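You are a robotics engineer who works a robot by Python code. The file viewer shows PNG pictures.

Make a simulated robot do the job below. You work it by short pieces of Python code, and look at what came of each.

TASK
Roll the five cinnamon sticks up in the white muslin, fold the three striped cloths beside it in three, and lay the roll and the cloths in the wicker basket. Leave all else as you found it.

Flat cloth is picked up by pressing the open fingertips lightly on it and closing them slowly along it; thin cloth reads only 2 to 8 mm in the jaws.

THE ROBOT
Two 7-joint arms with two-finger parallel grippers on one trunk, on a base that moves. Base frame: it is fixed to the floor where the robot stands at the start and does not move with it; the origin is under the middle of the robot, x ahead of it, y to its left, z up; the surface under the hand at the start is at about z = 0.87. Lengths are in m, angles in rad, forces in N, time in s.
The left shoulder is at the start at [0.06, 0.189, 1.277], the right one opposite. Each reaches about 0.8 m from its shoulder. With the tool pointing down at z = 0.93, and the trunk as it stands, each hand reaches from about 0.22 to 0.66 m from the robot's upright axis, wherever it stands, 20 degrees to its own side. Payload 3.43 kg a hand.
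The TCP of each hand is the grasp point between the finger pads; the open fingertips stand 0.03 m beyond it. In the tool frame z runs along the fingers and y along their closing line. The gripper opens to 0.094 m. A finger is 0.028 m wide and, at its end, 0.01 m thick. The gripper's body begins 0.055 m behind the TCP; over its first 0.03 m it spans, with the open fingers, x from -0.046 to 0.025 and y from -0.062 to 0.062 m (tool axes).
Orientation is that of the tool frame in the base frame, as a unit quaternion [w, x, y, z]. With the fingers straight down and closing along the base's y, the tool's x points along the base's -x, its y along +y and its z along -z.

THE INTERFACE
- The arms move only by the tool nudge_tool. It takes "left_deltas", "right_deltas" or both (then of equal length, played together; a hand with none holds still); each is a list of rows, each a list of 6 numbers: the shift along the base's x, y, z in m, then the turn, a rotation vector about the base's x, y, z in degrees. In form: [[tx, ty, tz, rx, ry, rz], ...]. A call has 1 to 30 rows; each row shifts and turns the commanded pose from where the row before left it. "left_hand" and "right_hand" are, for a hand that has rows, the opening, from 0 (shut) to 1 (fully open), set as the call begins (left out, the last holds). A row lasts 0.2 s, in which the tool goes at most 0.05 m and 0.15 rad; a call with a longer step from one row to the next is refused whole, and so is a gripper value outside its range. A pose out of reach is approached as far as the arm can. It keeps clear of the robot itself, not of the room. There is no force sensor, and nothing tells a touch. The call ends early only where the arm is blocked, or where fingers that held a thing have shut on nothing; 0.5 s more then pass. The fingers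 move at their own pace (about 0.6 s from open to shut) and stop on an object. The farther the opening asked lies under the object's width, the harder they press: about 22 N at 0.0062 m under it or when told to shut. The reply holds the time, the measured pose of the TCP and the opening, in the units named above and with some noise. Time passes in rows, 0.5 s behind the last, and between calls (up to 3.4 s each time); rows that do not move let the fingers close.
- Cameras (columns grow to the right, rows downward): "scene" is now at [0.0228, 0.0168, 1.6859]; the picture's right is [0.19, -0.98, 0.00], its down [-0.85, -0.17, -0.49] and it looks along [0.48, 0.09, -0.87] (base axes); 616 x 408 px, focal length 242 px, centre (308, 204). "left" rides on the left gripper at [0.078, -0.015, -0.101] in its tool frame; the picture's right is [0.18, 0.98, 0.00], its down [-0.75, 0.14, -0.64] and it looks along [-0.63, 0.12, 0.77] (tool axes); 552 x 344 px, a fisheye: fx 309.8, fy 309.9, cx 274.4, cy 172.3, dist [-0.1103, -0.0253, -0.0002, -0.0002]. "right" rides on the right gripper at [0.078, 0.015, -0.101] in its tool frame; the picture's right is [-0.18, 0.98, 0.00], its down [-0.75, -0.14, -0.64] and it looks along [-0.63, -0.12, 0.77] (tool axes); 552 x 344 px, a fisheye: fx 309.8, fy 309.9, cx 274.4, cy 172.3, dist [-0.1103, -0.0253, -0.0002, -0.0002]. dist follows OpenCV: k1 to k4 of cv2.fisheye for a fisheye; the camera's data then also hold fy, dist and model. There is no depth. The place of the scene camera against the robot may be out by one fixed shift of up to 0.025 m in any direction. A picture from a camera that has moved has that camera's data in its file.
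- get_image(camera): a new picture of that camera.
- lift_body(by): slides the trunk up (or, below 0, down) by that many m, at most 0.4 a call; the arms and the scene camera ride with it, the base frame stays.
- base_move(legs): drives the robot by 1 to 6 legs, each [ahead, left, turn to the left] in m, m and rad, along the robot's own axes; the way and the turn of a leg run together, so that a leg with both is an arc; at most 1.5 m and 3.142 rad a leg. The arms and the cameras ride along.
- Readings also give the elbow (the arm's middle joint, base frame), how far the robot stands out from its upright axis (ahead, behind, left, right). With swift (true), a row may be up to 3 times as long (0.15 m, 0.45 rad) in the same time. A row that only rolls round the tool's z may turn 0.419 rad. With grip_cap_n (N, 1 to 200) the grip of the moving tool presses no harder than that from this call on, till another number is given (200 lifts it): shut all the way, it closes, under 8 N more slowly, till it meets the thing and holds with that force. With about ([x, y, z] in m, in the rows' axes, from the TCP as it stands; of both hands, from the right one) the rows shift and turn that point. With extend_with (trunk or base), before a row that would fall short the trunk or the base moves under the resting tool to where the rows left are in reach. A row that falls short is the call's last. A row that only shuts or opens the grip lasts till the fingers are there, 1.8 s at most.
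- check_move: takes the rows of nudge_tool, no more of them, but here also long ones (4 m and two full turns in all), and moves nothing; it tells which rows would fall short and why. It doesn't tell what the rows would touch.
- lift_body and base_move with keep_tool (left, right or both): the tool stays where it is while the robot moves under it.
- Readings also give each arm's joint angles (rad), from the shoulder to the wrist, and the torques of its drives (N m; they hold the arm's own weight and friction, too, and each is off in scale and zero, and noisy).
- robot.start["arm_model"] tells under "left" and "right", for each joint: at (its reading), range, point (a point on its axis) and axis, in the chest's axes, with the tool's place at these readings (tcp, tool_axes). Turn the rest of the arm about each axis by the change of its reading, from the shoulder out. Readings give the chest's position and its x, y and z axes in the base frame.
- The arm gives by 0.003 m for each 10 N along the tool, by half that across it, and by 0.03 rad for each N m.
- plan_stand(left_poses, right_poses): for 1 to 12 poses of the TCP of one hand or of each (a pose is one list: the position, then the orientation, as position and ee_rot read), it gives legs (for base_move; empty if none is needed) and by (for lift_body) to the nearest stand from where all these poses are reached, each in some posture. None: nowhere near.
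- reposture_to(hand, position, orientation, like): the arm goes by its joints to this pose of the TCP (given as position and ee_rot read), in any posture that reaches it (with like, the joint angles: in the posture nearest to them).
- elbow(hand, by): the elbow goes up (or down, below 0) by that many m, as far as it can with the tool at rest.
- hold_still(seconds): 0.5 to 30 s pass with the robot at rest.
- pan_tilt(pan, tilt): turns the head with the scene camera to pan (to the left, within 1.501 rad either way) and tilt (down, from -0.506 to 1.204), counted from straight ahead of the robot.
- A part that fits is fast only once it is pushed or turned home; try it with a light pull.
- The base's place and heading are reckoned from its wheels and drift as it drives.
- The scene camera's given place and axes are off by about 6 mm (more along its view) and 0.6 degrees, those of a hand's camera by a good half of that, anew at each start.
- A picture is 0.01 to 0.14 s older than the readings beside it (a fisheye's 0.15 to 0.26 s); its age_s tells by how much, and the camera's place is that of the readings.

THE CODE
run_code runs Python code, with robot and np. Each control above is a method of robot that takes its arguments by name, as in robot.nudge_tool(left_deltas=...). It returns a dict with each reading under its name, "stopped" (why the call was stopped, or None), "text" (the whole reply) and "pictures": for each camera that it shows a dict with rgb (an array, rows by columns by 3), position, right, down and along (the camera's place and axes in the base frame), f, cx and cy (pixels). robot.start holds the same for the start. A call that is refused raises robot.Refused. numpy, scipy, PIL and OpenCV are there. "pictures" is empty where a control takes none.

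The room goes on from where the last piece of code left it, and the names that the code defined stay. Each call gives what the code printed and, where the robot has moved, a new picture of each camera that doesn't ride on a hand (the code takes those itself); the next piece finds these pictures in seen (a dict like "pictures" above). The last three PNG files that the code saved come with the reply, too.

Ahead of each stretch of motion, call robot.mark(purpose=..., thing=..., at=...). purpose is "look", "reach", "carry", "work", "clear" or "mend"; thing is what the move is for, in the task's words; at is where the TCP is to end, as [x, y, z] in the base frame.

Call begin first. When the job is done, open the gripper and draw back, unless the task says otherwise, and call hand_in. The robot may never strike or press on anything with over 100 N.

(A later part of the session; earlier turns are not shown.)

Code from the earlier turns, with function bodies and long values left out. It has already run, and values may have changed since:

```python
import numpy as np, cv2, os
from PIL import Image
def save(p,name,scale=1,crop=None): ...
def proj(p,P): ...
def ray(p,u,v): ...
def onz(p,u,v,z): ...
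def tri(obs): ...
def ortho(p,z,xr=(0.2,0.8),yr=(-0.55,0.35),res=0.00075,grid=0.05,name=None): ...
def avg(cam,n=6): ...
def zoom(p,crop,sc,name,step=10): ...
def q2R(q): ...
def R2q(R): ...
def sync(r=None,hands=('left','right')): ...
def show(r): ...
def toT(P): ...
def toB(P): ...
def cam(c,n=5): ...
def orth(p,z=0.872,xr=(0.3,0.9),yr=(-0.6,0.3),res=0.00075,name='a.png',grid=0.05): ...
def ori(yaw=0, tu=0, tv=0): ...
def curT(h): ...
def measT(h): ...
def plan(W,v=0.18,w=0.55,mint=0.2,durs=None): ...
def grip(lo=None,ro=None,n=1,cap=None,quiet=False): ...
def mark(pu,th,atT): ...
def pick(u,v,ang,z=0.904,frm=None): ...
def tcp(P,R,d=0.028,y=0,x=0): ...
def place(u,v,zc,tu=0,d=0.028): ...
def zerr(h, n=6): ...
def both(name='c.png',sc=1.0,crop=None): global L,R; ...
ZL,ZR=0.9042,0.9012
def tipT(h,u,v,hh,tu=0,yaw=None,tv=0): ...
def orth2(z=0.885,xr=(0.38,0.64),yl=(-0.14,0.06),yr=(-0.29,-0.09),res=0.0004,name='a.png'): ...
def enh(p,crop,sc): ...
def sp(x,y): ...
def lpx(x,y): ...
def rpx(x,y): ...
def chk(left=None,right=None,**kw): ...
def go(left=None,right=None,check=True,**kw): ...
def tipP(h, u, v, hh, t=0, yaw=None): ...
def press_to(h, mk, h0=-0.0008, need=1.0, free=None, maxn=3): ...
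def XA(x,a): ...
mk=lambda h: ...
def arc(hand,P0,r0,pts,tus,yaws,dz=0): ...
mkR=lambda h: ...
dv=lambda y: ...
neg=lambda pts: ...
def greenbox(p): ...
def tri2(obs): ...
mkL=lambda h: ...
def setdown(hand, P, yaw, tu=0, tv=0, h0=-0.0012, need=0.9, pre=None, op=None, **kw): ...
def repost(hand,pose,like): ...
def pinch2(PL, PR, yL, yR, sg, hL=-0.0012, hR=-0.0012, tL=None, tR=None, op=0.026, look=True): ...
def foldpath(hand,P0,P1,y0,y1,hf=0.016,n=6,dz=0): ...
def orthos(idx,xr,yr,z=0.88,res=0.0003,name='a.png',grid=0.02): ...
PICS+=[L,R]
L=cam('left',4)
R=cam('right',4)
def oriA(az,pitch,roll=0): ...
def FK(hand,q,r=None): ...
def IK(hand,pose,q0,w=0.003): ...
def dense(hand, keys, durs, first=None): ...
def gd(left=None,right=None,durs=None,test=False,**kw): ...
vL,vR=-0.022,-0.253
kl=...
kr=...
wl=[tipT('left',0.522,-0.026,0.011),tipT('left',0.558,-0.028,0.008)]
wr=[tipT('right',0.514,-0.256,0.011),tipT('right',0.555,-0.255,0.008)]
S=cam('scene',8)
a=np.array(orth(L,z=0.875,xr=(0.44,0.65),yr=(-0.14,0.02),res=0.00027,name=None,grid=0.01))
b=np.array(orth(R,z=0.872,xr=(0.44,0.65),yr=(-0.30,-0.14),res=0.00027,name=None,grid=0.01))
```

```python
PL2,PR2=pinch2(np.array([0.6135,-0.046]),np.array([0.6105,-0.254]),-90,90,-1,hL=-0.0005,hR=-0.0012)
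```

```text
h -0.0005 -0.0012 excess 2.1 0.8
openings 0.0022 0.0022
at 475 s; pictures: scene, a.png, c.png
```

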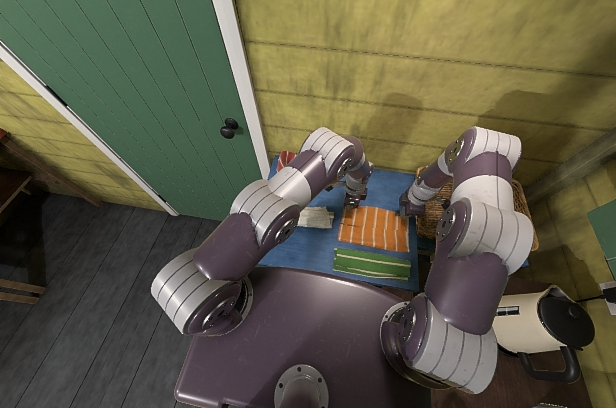

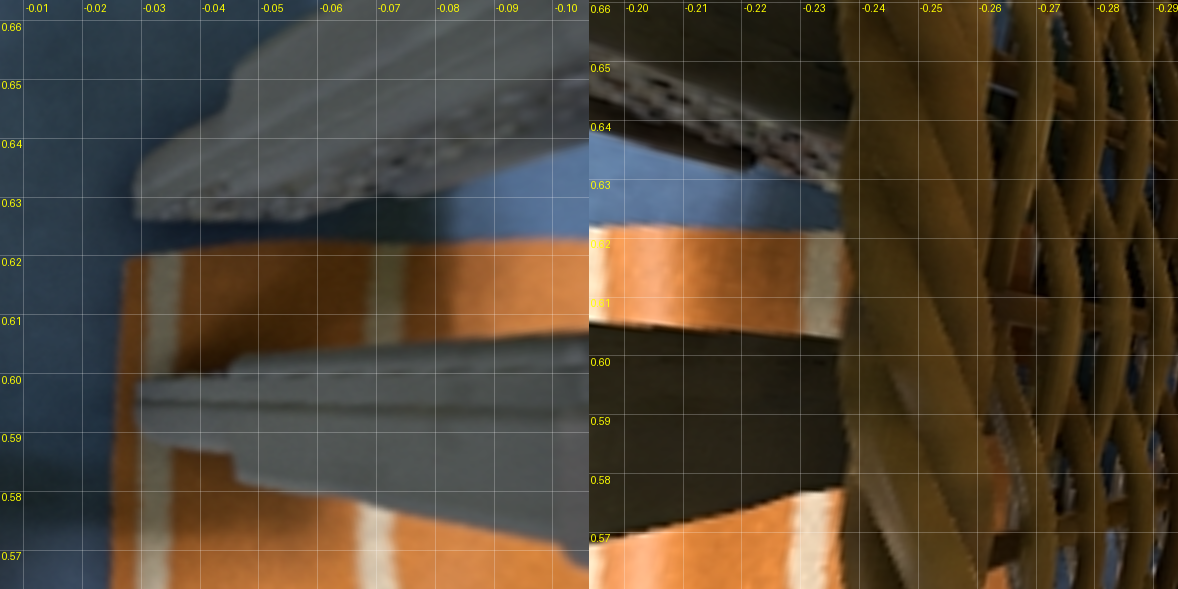

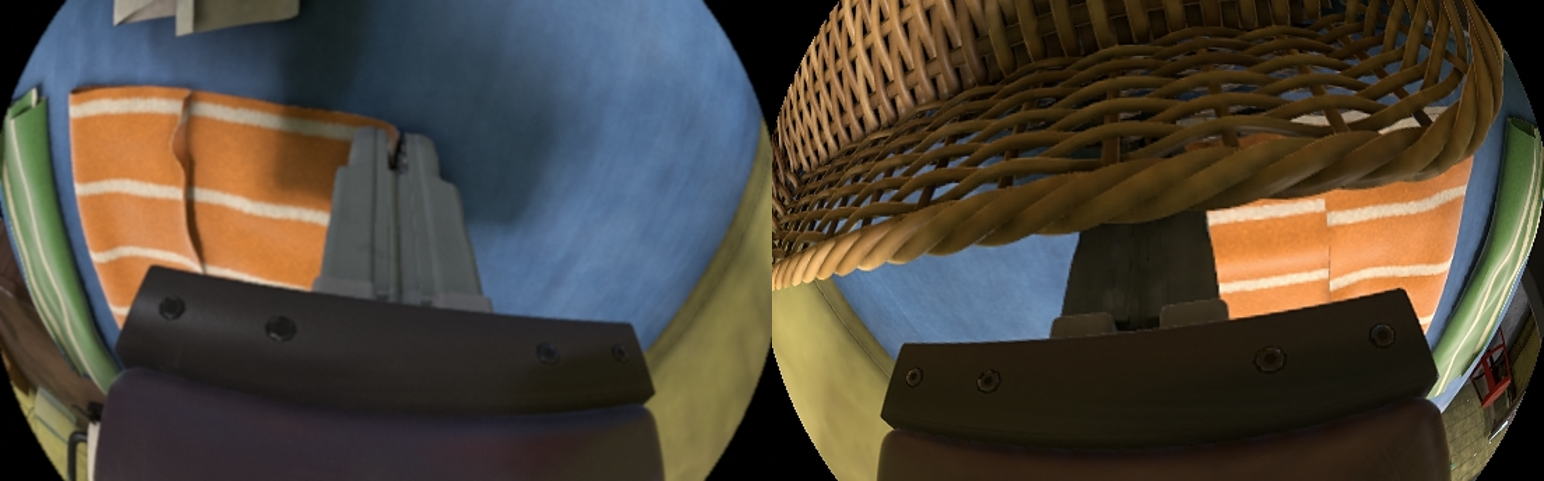

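```python
EL=np.array([0.477,-0.040]); ER=np.array([0.477,-0.252])
wl=foldpath('left',PL2,EL,-90,-90); wr=foldpath('right',PR2,ER,90,90)
mark('work','orange striped cloth',(ER[0],ER[1],ZR+0.016))
r=go(left=wl,right=wr,lo=0,ro=0,cap=15,durs=[0.3]*6,quiet=True)
both('a.png',1.4)
wl=[tipT('left',EL[0]-0.008,EL[1],0.015),tipT('left',EL[0]-0.024,EL[1],0.016),tipT('left',EL[0]-0.036,EL[1],0.03)]
wr=[tipT('right',ER[0]-0.008,ER[1],0.015),tipT('right',ER[0]-0.024,ER[1],0.016),tipT('right',ER[0]-0.036,ER[1],0.03)]
mark('clear','orange striped cloth',(ER[0]-0.036,ER[1],ZR+0.09))
r=go(left=wl,right=wr,lo=0.016,ro=0.016,cap=20,durs=[0.6,0.4,0.4],quiet=True)
r=go(left=[tipT('left',0.445,-0.02,0.065),tipT('left',0.49,0.04,0.10)],right=[tipT('right',0.445,-0.25,0.065),tipT('right',0.48,-0.235,0.11)],v=0.18)
both('c.png',1.4); PICS+=[L,R]
S=cam('scene',8); orth(S,z=0.879,xr=(0.32,0.60),yr=(-0.32,0.04),res=0.0003,name='b.png',grid=0.02)
```

```text
t 480.9 stopped None
left [0.4816 0.0952 1.0042] err mm [-0.7 -0.   0. ] deg [-0.   0.2 -0. ] open 0.0162 q [-0.49  0.71  0.23  1.96  0.    0.24 -1.08] tau [0.62, -11.52, -6.87, -3.53, -0.03, 0.17, 0.15]
right [ 0.5033 -0.1792  1.0117] err mm [-0.2 -0.   0.5] deg [-0.2  0.2  0.1] open 0.016 q [ 0.2   0.52  0.44  2.02 -0.01  0.16 -1.77] tau [0.54, -8.85, -7.99, -2.12, 0.04, -0.05, 0.12]
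at 481 s; pictures: scene, a.png, c.png, b.png
```

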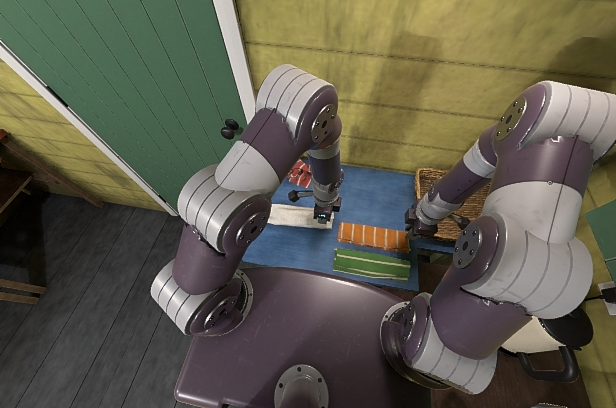

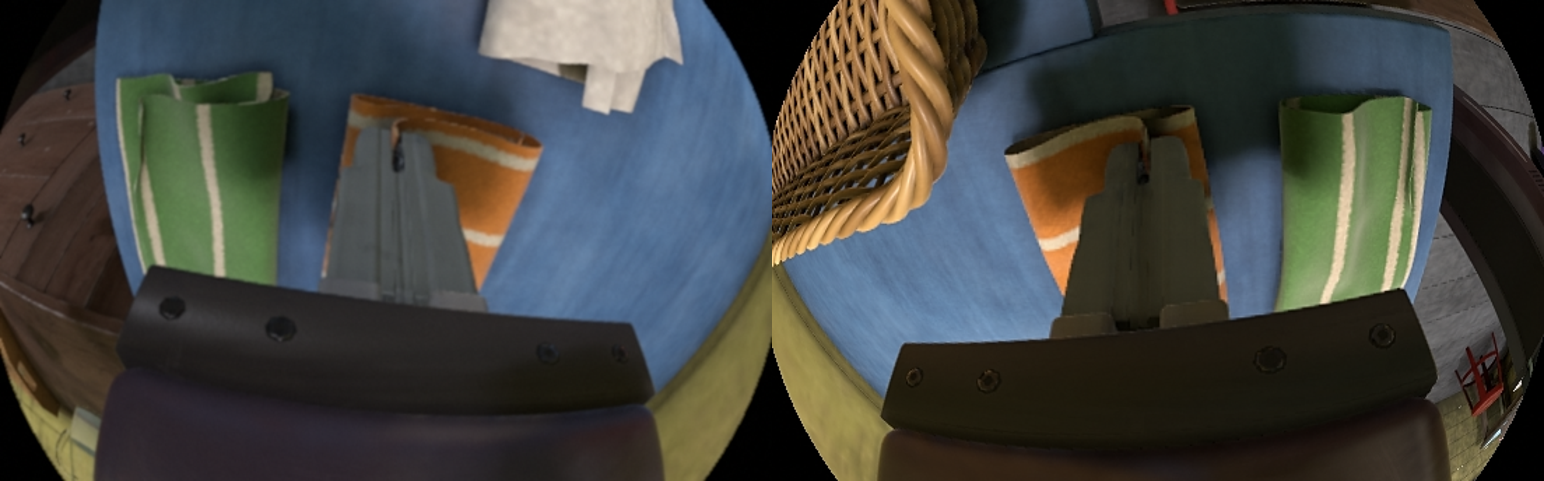

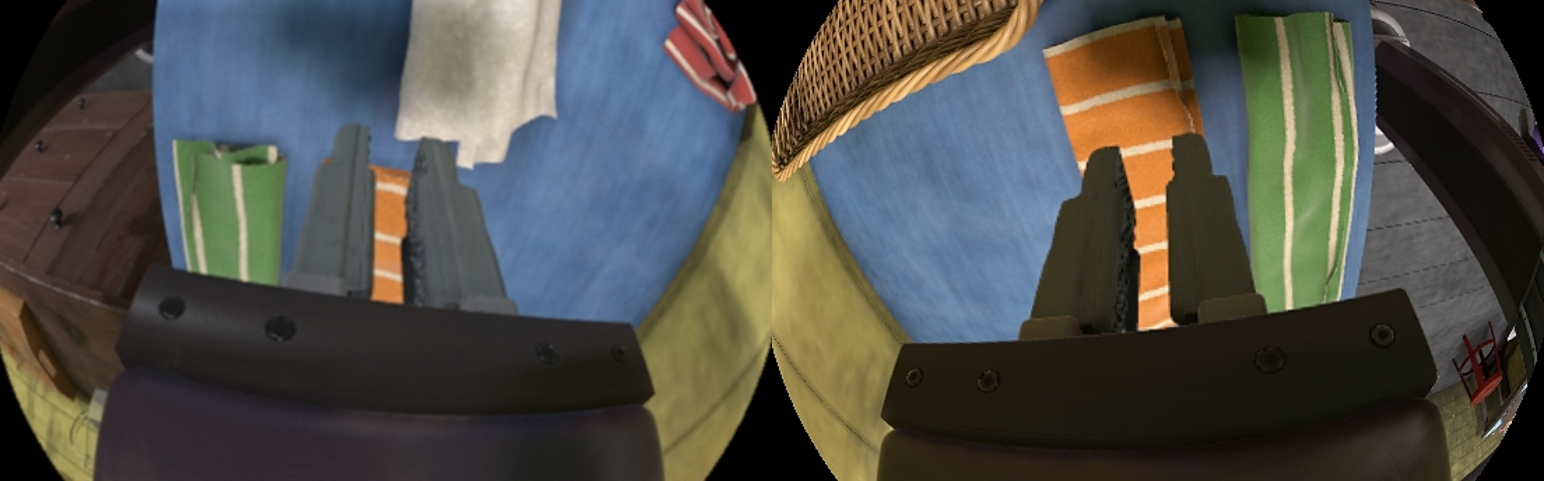

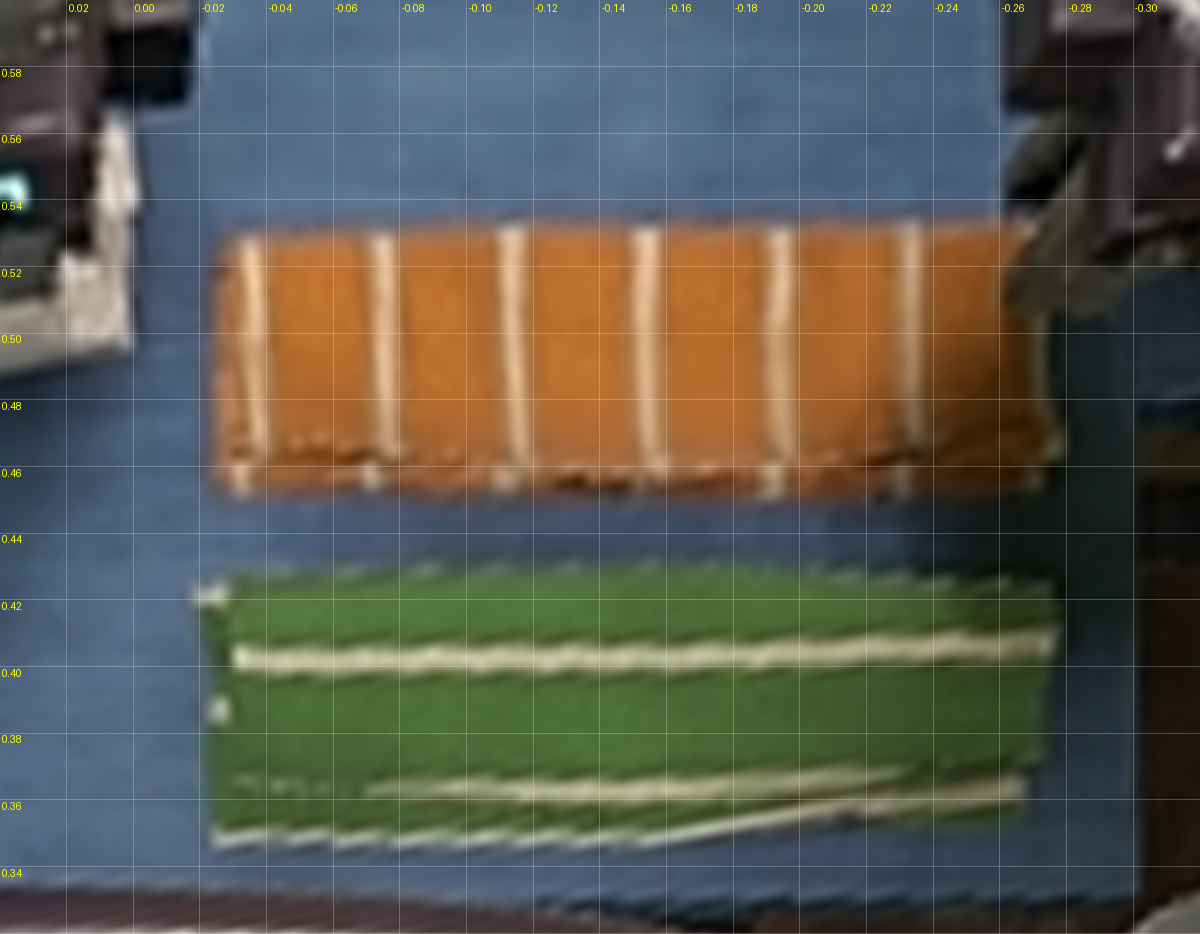

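```python
orthos([8,11],(0.63,0.84),(0.08,0.30),res=0.00028,name='a.png')
orthos([0,3],(0.63,0.84),(0.08,0.30),res=0.00028,name='b.png')
orthos([9,5],(0.63,0.84),(0.08,0.30),res=0.00028,name='c.png')
```

```text
at 481 s; pictures: a.png, b.png, c.png
```

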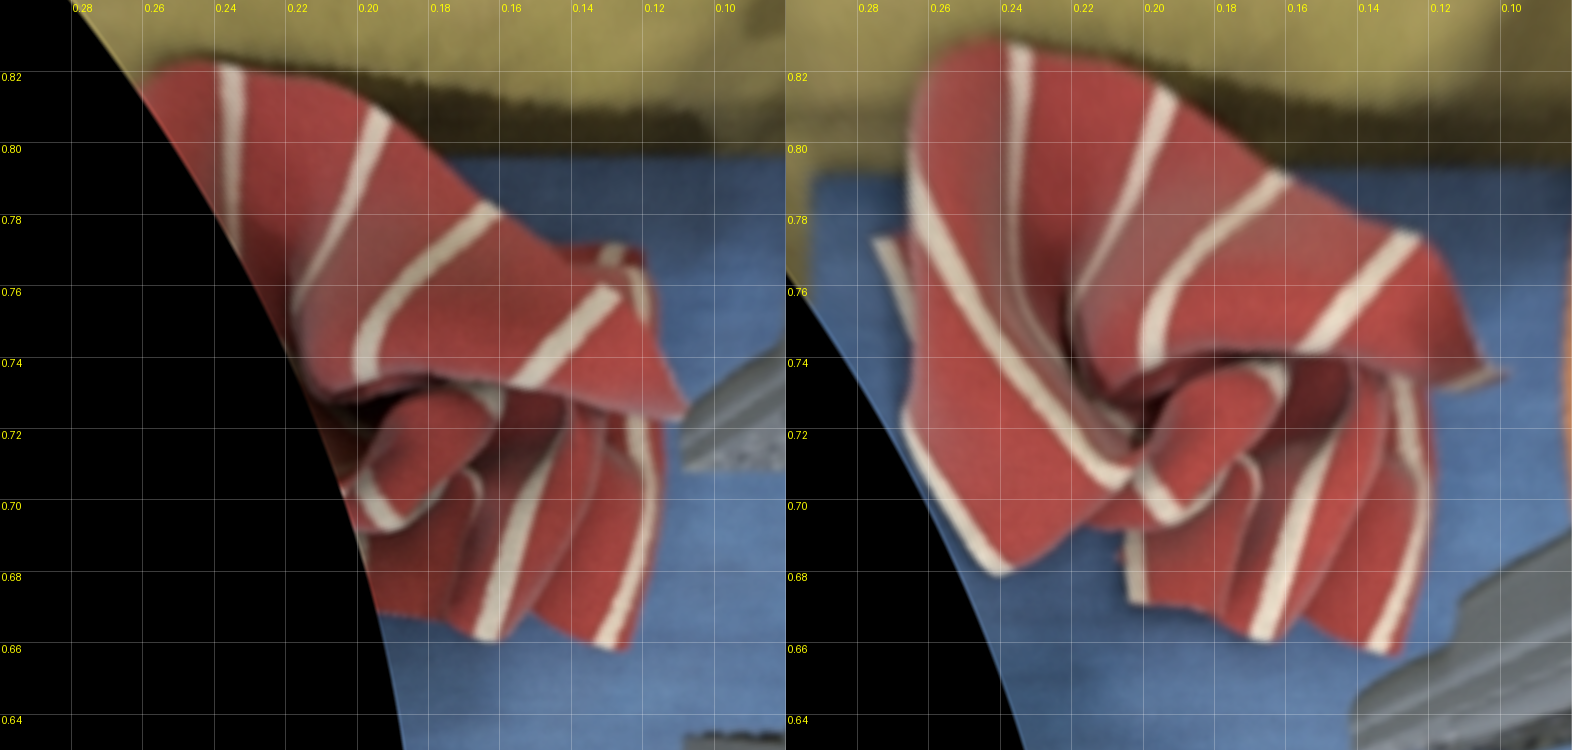

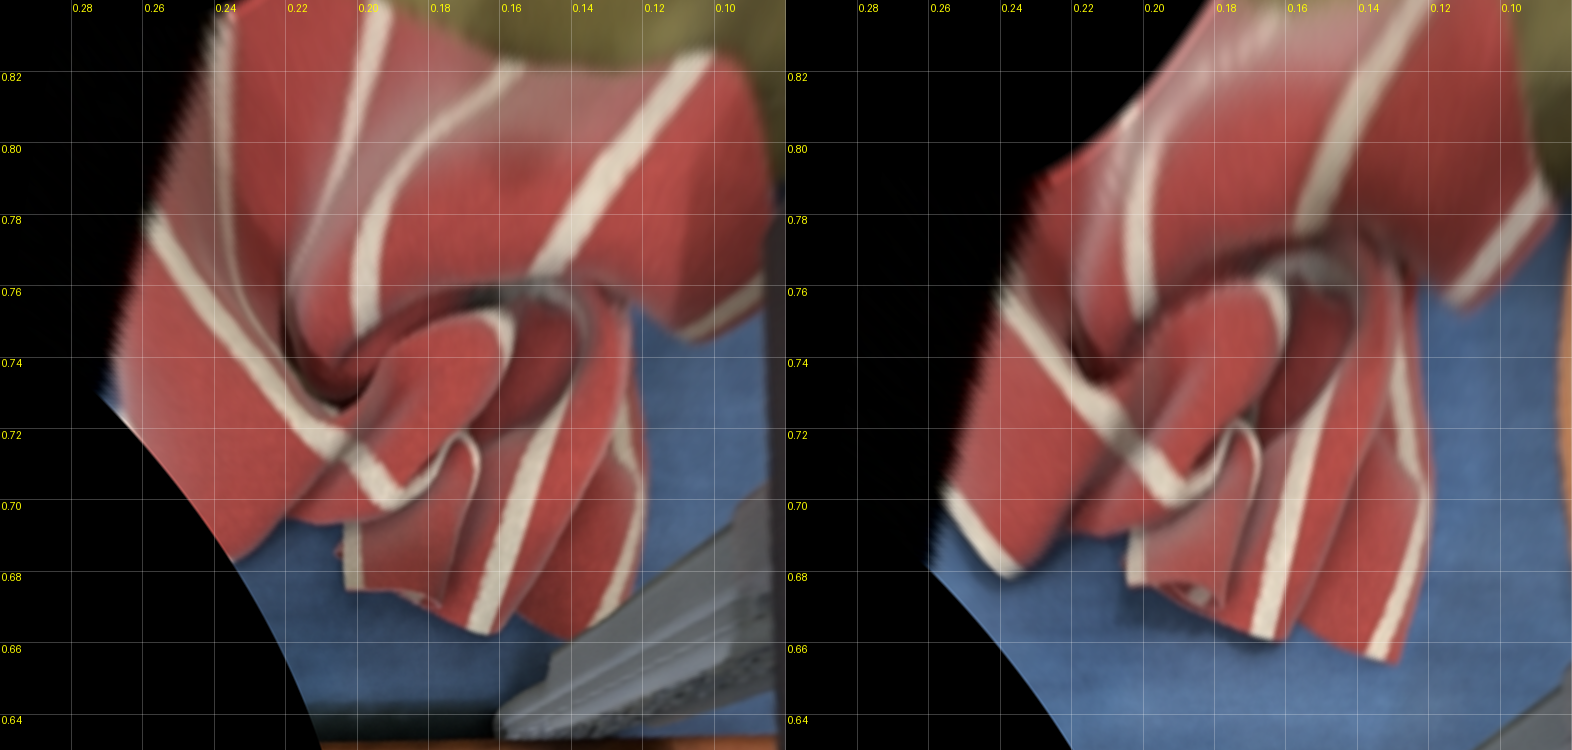

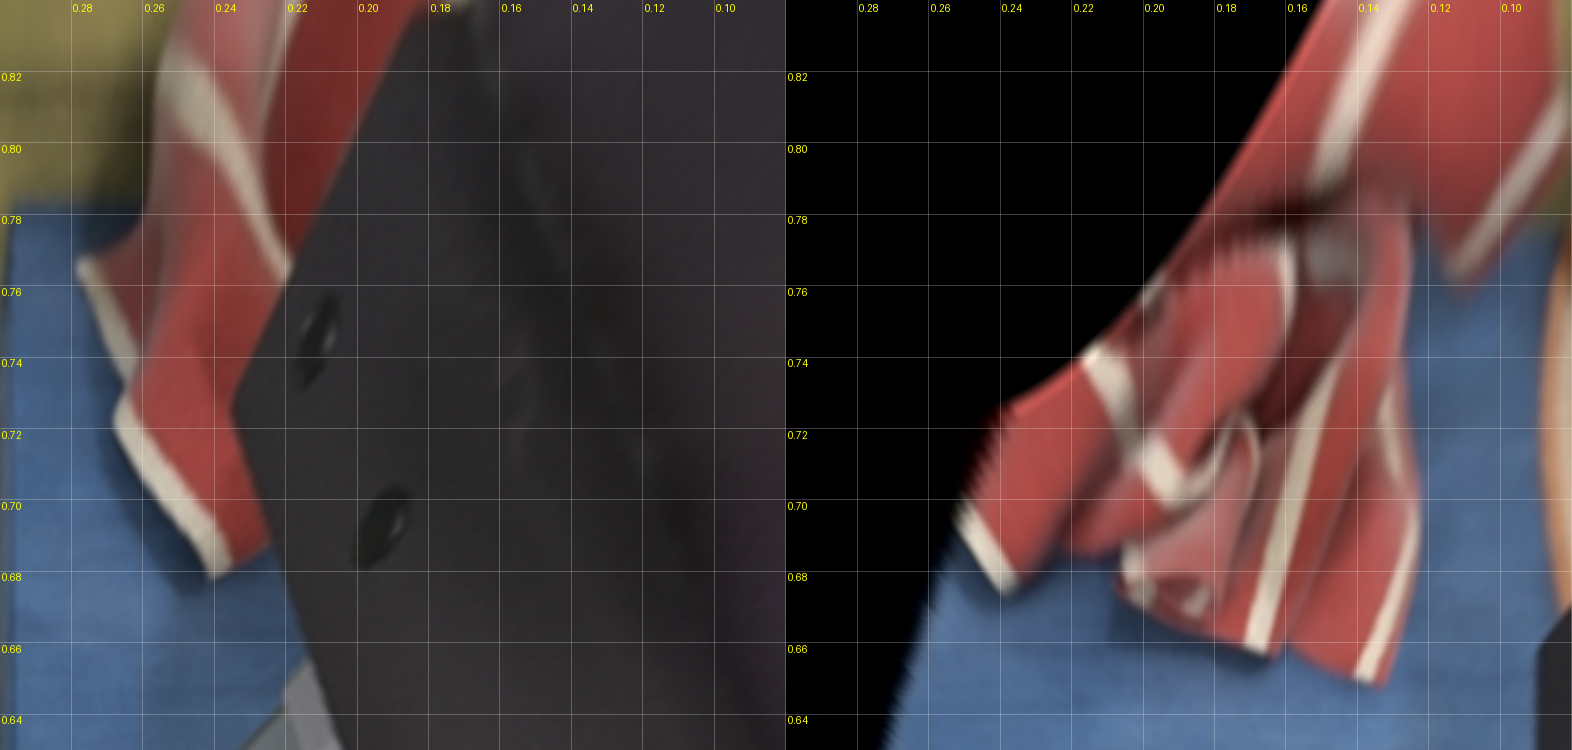

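```python
mark('reach','red striped cloth',(0.662,0.133,ZL))
r=go(left=[tipT('left',0.58,0.10,0.09,yaw=-50),tipT('left',0.655,0.133,0.035,yaw=-10)],lo=0.024,cap=20,v=0.2,w=0.9)
both('c.png',1.4); PICS+=[L]
orth(L,z=0.875,xr=(0.62,0.74),yr=(0.08,0.20),res=0.00015,name='a.png',grid=0.01)
print(zerr('left'),L['position'])
```

```text
t 483.8 stopped None
left [0.6354 0.2071 0.9395] err mm [-0.3  0.8  0.3] deg [-0.1  0.2  0.2] open 0.0241 q [-0.14  1.17  0.09  1.34  0.    0.55 -0.02] tau [0.32, -15.27, -8.46, -5.01, 0.01, 0.11, 0.18]
right [ 0.5032 -0.1791  1.0115] err mm [-0.3  0.1  0.3] deg [-0.1  0.1  0.1] open 0.016 q [ 0.2   0.52  0.44  2.02 -0.01  0.16 -1.77] tau [0.41, -9.16, -8.39, -1.97, -0.04, 0.04, 0.13]
[-0.5  1.4  1. ] [0.57528037 0.13323285 1.0412    ]
at 484 s; pictures: scene, c.png, a.png
```

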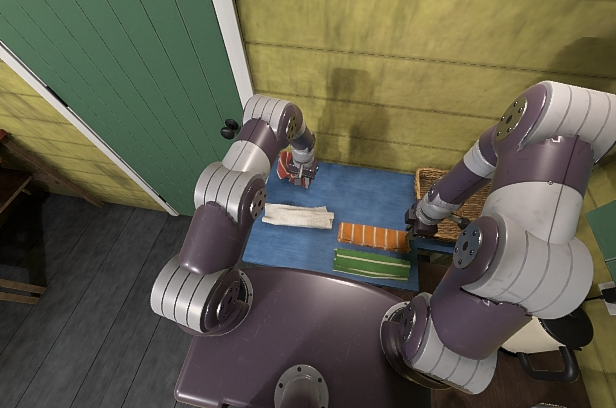

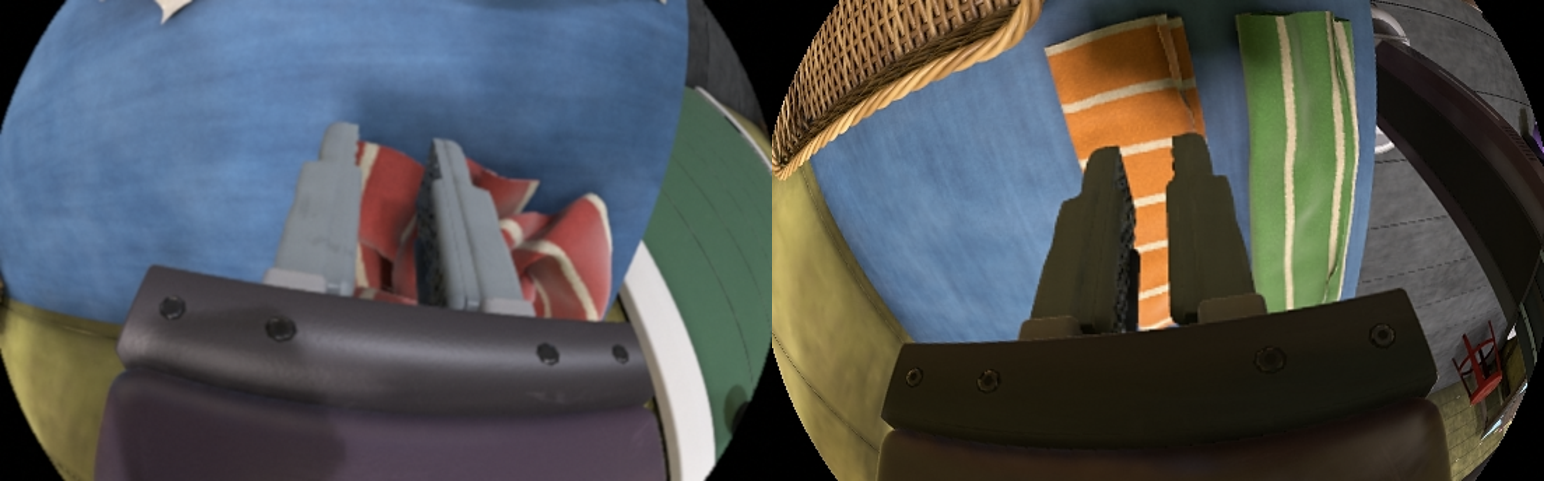

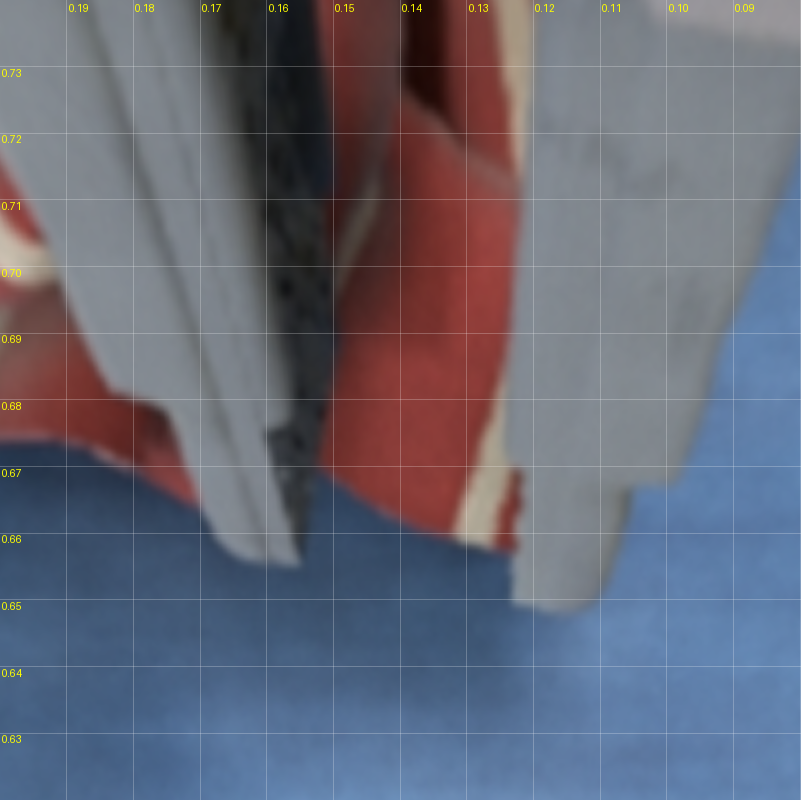

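```python
import inspect
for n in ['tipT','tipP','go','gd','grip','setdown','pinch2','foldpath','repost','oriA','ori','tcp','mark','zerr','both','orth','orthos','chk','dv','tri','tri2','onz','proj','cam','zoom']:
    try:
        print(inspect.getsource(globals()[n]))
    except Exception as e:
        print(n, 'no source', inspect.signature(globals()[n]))
both('a',2)
```

```text
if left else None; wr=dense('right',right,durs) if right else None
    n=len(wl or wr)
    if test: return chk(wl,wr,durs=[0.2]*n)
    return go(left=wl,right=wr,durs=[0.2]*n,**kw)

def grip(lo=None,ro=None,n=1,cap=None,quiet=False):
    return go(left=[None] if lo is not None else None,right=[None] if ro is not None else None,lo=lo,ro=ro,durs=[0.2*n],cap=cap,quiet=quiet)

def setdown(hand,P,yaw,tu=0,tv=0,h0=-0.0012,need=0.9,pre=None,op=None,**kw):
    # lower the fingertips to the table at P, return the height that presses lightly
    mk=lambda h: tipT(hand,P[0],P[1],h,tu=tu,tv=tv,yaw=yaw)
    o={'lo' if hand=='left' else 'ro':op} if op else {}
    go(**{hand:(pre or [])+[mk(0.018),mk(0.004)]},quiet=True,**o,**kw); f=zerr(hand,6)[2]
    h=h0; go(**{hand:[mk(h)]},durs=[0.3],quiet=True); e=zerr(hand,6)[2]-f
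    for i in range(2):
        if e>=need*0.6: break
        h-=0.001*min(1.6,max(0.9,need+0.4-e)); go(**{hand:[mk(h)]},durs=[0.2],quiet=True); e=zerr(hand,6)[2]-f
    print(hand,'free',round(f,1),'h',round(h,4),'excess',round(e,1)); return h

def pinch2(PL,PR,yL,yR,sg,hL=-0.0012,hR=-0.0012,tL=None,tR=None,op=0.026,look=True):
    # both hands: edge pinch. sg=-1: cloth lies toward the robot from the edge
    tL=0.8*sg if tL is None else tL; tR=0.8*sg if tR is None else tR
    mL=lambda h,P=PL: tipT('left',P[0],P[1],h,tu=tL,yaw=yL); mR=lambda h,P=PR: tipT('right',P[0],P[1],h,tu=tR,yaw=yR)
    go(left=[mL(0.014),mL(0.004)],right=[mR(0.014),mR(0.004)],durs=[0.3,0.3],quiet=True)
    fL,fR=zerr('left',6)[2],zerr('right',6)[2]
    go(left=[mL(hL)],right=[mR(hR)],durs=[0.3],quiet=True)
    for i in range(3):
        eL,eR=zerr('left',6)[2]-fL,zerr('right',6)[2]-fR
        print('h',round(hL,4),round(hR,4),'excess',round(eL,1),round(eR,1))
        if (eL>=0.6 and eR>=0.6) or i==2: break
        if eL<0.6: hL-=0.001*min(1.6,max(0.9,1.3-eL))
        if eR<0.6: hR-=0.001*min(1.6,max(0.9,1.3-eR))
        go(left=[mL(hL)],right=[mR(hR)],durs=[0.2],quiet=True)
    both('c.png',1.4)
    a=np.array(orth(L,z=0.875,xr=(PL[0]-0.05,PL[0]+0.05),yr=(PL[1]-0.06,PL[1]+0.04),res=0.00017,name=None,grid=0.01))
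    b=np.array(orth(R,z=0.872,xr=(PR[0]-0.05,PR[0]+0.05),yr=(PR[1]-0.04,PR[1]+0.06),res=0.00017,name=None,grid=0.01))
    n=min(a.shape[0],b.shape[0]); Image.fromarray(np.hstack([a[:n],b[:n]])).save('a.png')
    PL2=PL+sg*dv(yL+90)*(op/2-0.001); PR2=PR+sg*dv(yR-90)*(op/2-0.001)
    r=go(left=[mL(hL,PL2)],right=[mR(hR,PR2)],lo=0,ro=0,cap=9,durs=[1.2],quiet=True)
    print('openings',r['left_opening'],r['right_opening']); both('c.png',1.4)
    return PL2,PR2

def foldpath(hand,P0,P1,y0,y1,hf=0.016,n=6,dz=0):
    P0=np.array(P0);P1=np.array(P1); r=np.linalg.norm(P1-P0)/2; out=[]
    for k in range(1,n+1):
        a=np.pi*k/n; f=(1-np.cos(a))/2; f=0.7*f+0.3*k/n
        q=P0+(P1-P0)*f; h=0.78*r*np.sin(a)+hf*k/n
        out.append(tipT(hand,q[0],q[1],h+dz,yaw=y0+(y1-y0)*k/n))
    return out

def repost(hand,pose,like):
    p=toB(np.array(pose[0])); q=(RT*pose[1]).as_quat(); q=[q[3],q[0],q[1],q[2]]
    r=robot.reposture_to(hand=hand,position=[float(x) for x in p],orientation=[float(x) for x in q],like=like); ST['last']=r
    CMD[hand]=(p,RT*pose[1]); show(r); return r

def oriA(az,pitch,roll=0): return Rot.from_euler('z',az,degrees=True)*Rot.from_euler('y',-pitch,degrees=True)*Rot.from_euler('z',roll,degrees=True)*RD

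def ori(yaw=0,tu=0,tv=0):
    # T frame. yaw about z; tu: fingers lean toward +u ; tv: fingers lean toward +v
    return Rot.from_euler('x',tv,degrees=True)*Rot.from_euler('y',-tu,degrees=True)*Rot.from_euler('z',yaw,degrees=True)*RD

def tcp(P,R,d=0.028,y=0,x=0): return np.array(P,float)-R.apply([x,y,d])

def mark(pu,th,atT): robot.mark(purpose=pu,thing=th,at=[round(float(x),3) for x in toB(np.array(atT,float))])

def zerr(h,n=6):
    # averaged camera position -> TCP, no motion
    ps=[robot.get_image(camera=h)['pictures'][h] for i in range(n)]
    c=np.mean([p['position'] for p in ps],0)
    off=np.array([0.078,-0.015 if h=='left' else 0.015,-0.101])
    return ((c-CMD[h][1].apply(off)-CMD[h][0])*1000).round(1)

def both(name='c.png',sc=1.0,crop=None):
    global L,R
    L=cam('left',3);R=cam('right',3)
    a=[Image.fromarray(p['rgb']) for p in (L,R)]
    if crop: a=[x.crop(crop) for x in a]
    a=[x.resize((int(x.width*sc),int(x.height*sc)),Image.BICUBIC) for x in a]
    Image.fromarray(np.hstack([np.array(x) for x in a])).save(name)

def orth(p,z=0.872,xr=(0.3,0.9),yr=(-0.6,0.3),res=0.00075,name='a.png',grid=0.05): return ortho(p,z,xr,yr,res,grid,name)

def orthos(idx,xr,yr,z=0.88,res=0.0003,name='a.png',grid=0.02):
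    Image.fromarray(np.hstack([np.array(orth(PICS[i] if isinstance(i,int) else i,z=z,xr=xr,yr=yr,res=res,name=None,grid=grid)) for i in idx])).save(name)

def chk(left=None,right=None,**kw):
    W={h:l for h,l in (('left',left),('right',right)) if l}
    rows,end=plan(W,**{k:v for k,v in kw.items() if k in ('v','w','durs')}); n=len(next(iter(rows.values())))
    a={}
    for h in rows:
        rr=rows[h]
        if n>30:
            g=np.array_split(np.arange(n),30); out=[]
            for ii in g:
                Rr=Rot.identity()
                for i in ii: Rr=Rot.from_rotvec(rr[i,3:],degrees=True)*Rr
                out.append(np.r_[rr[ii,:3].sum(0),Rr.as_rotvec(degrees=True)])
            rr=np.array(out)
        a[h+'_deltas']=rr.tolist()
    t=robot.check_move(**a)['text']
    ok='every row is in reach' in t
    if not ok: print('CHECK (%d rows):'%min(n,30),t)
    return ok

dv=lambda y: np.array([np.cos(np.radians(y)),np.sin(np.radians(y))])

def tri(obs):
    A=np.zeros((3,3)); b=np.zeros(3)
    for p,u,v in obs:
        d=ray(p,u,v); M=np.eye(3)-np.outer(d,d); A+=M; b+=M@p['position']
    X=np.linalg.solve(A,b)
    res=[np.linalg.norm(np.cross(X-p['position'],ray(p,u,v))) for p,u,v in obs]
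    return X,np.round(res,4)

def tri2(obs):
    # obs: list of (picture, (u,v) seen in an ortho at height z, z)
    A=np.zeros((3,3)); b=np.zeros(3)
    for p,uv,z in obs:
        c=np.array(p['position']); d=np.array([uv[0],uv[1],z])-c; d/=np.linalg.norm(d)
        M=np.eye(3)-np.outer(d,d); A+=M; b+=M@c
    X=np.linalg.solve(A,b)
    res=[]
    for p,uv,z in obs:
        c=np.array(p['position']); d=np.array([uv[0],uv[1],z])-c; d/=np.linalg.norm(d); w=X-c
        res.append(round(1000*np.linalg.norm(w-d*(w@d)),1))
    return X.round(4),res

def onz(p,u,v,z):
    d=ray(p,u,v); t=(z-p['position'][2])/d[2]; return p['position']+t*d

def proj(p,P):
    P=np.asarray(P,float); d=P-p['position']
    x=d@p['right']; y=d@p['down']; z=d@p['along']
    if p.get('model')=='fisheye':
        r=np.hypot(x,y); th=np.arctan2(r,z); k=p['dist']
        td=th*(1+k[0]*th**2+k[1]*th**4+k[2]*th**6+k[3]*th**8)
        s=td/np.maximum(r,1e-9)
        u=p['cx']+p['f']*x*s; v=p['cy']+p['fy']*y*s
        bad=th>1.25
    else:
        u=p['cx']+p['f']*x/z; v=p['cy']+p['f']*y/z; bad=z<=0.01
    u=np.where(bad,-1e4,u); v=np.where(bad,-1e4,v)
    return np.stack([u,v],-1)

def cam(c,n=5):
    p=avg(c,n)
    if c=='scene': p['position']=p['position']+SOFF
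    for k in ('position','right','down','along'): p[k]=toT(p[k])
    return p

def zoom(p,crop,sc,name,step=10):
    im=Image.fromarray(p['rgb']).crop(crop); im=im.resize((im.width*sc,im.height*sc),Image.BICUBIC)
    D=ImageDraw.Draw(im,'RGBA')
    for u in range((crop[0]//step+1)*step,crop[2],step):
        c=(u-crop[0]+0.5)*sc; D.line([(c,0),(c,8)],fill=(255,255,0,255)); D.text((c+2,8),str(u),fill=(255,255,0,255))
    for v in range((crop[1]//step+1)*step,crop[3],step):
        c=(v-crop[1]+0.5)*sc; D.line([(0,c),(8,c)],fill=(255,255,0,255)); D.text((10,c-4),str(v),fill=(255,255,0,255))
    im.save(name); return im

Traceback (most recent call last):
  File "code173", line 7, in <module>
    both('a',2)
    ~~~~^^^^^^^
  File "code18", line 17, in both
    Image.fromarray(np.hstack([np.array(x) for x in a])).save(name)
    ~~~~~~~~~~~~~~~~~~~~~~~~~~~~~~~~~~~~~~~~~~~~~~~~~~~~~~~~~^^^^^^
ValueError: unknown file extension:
at 484 s; pictures: none, as the robot has not moved
```

```python
both('c.png',1.6)
S=cam('scene',5)
Image.fromarray(S['rgb']).resize((1232,816),Image.BICUBIC).save('b.png')
orth(L,z=0.876,xr=(0.60,0.80),yr=(0.05,0.30),res=0.0003,name='a.png',grid=0.02)
```

```text
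at 484 s; pictures: c.png, b.png, a.png
```

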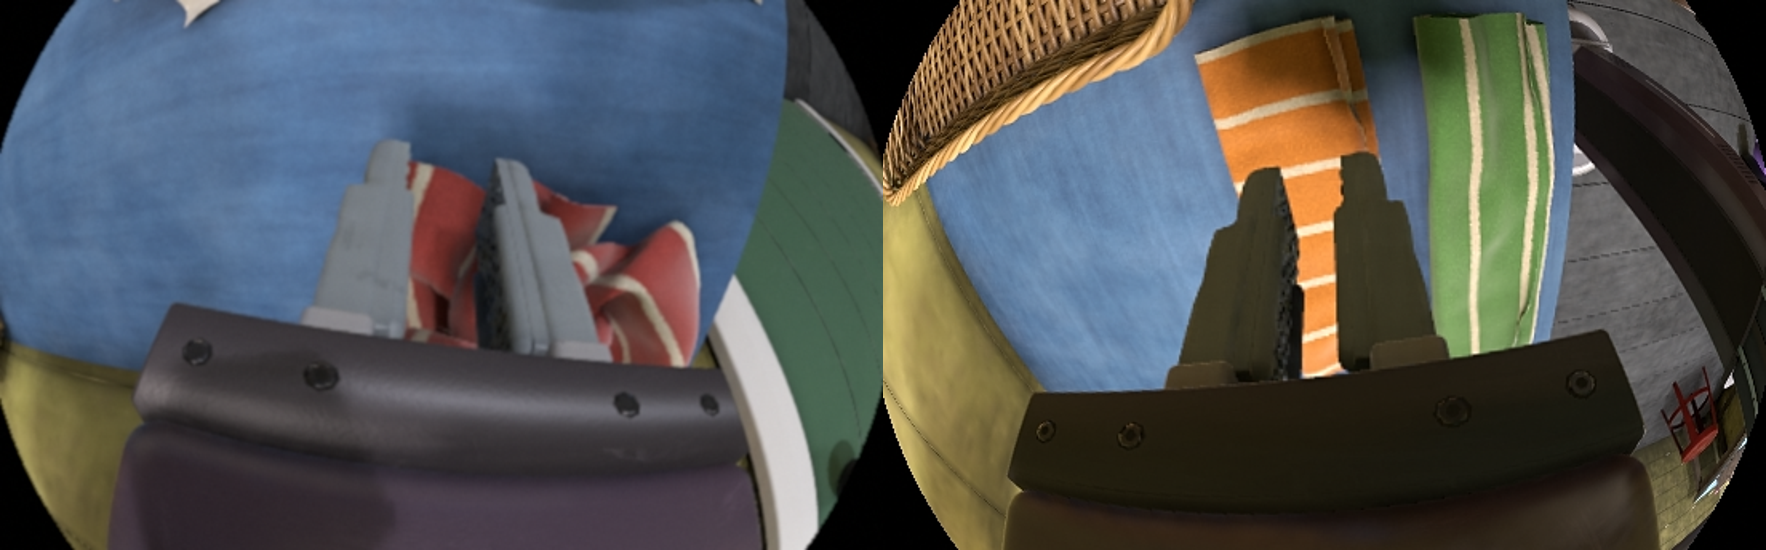

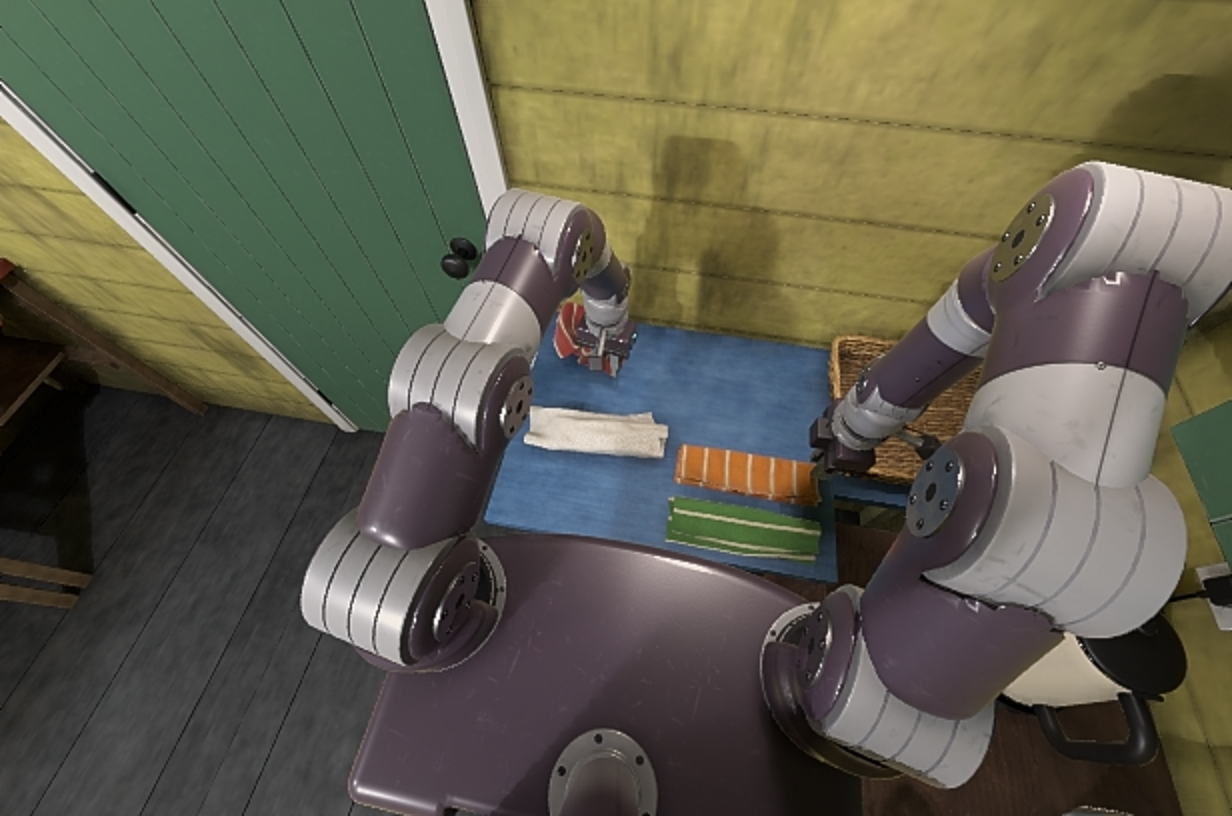

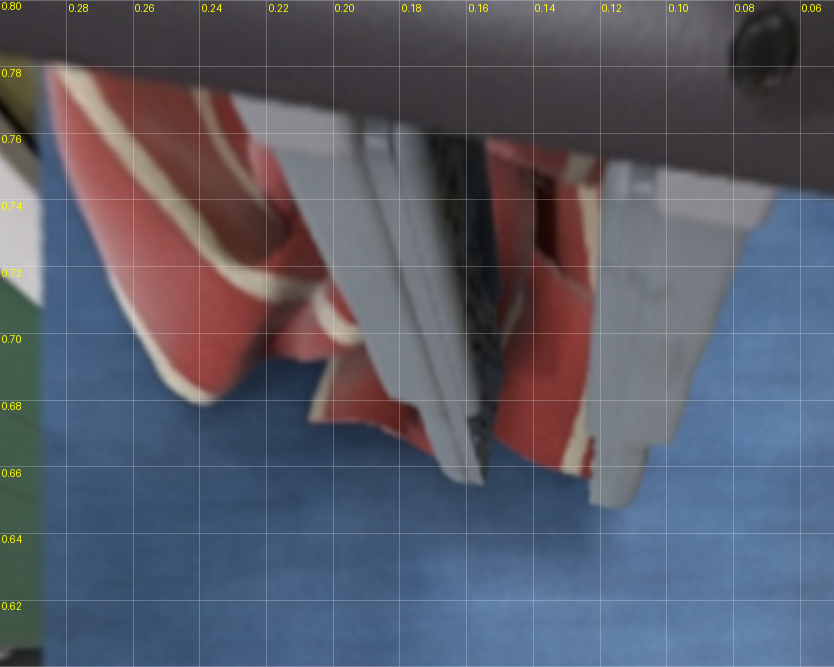

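```python
mark('reach','red striped cloth',[0.665,0.126,ZL])
PR1=np.array([0.665,0.126])
hR1=setdown('left',PR1,-10,tv=0.8,h0=-0.0004)
L=cam('left',4)
orth(L,z=0.875,xr=(0.62,0.74),yr=(0.07,0.20),res=0.00017,name='a.png',grid=0.01)
zoom(L,(190,50,400,220),5,'c.png')
```

```text
left free 0.1 h -0.0004 excess 1.2
at 485 s; pictures: scene, a.png, c.png
```

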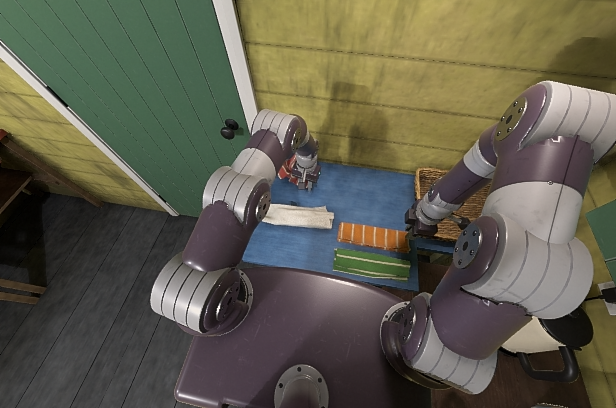

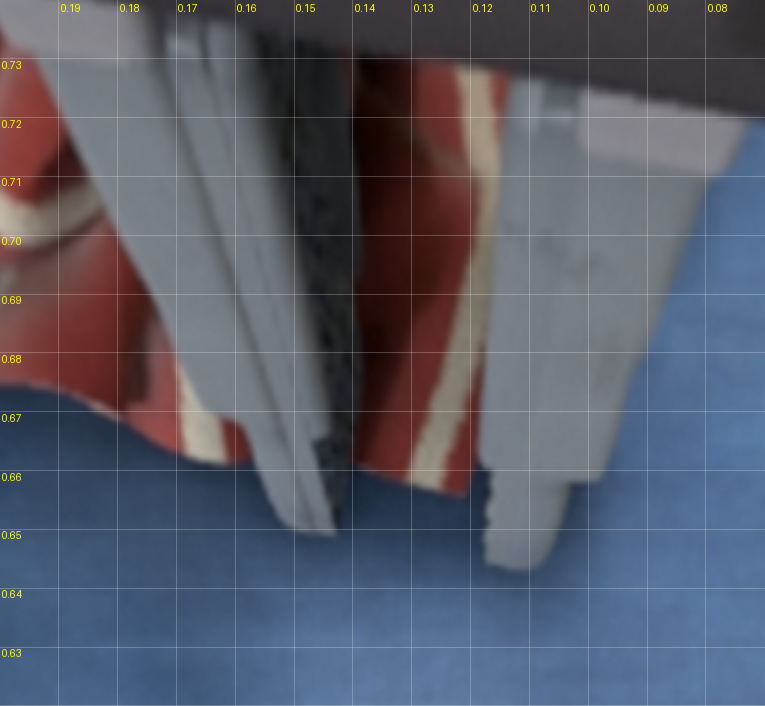

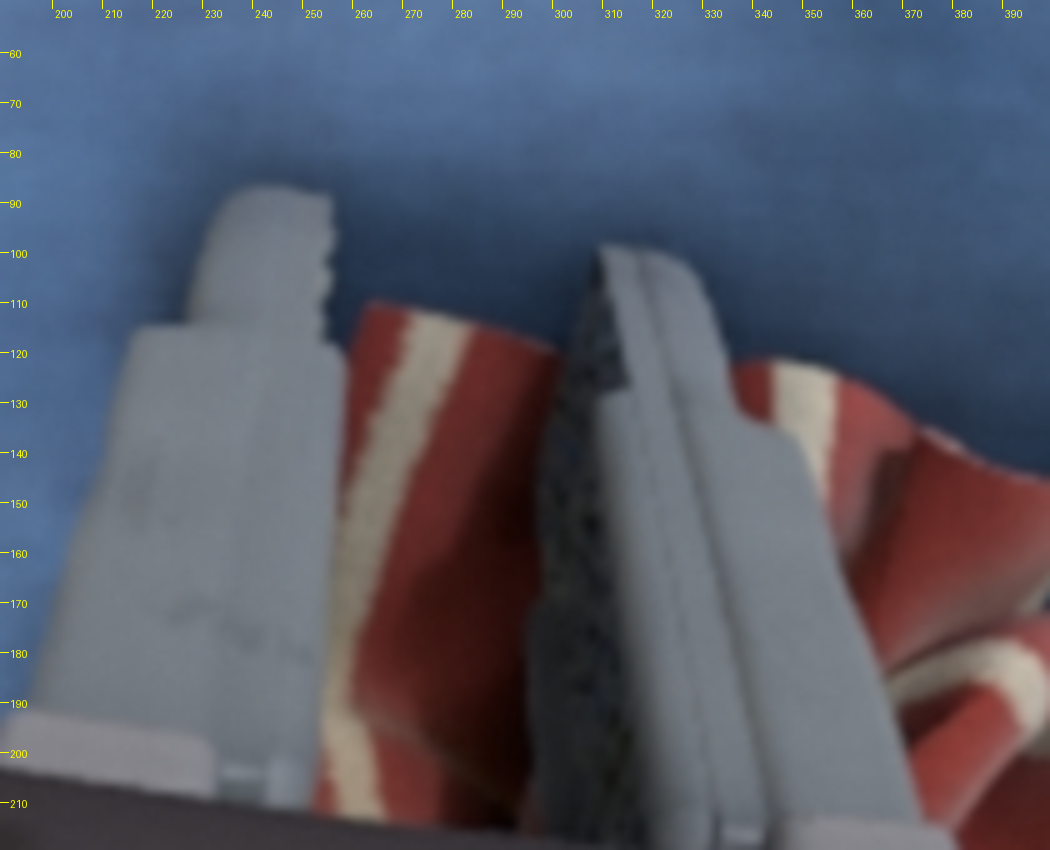

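```python
PR1b=PR1+dv(80)*0.011
r=go(left=[tipT('left',PR1b[0],PR1b[1],hR1,tv=0.8,yaw=-10)],lo=0,cap=9,durs=[1.2],quiet=True)
print(r['left_opening'],PR1b)
L=cam('left',4); zoom(L,(190,50,400,220),5,'c.png')
print(gd(left=[(PR1b[0],PR1b[1],hR1,0,-10),(0.667,0.128,0.05,2,-16),(0.68,0.07,0.19,16,-48),(0.655,-0.09,0.30,30,-90)],durs=[0.8,1.4,1.8],test=True))
```

```text
0.0022 [0.66691013 0.13683289]
True
at 487 s; pictures: scene, c.png
```

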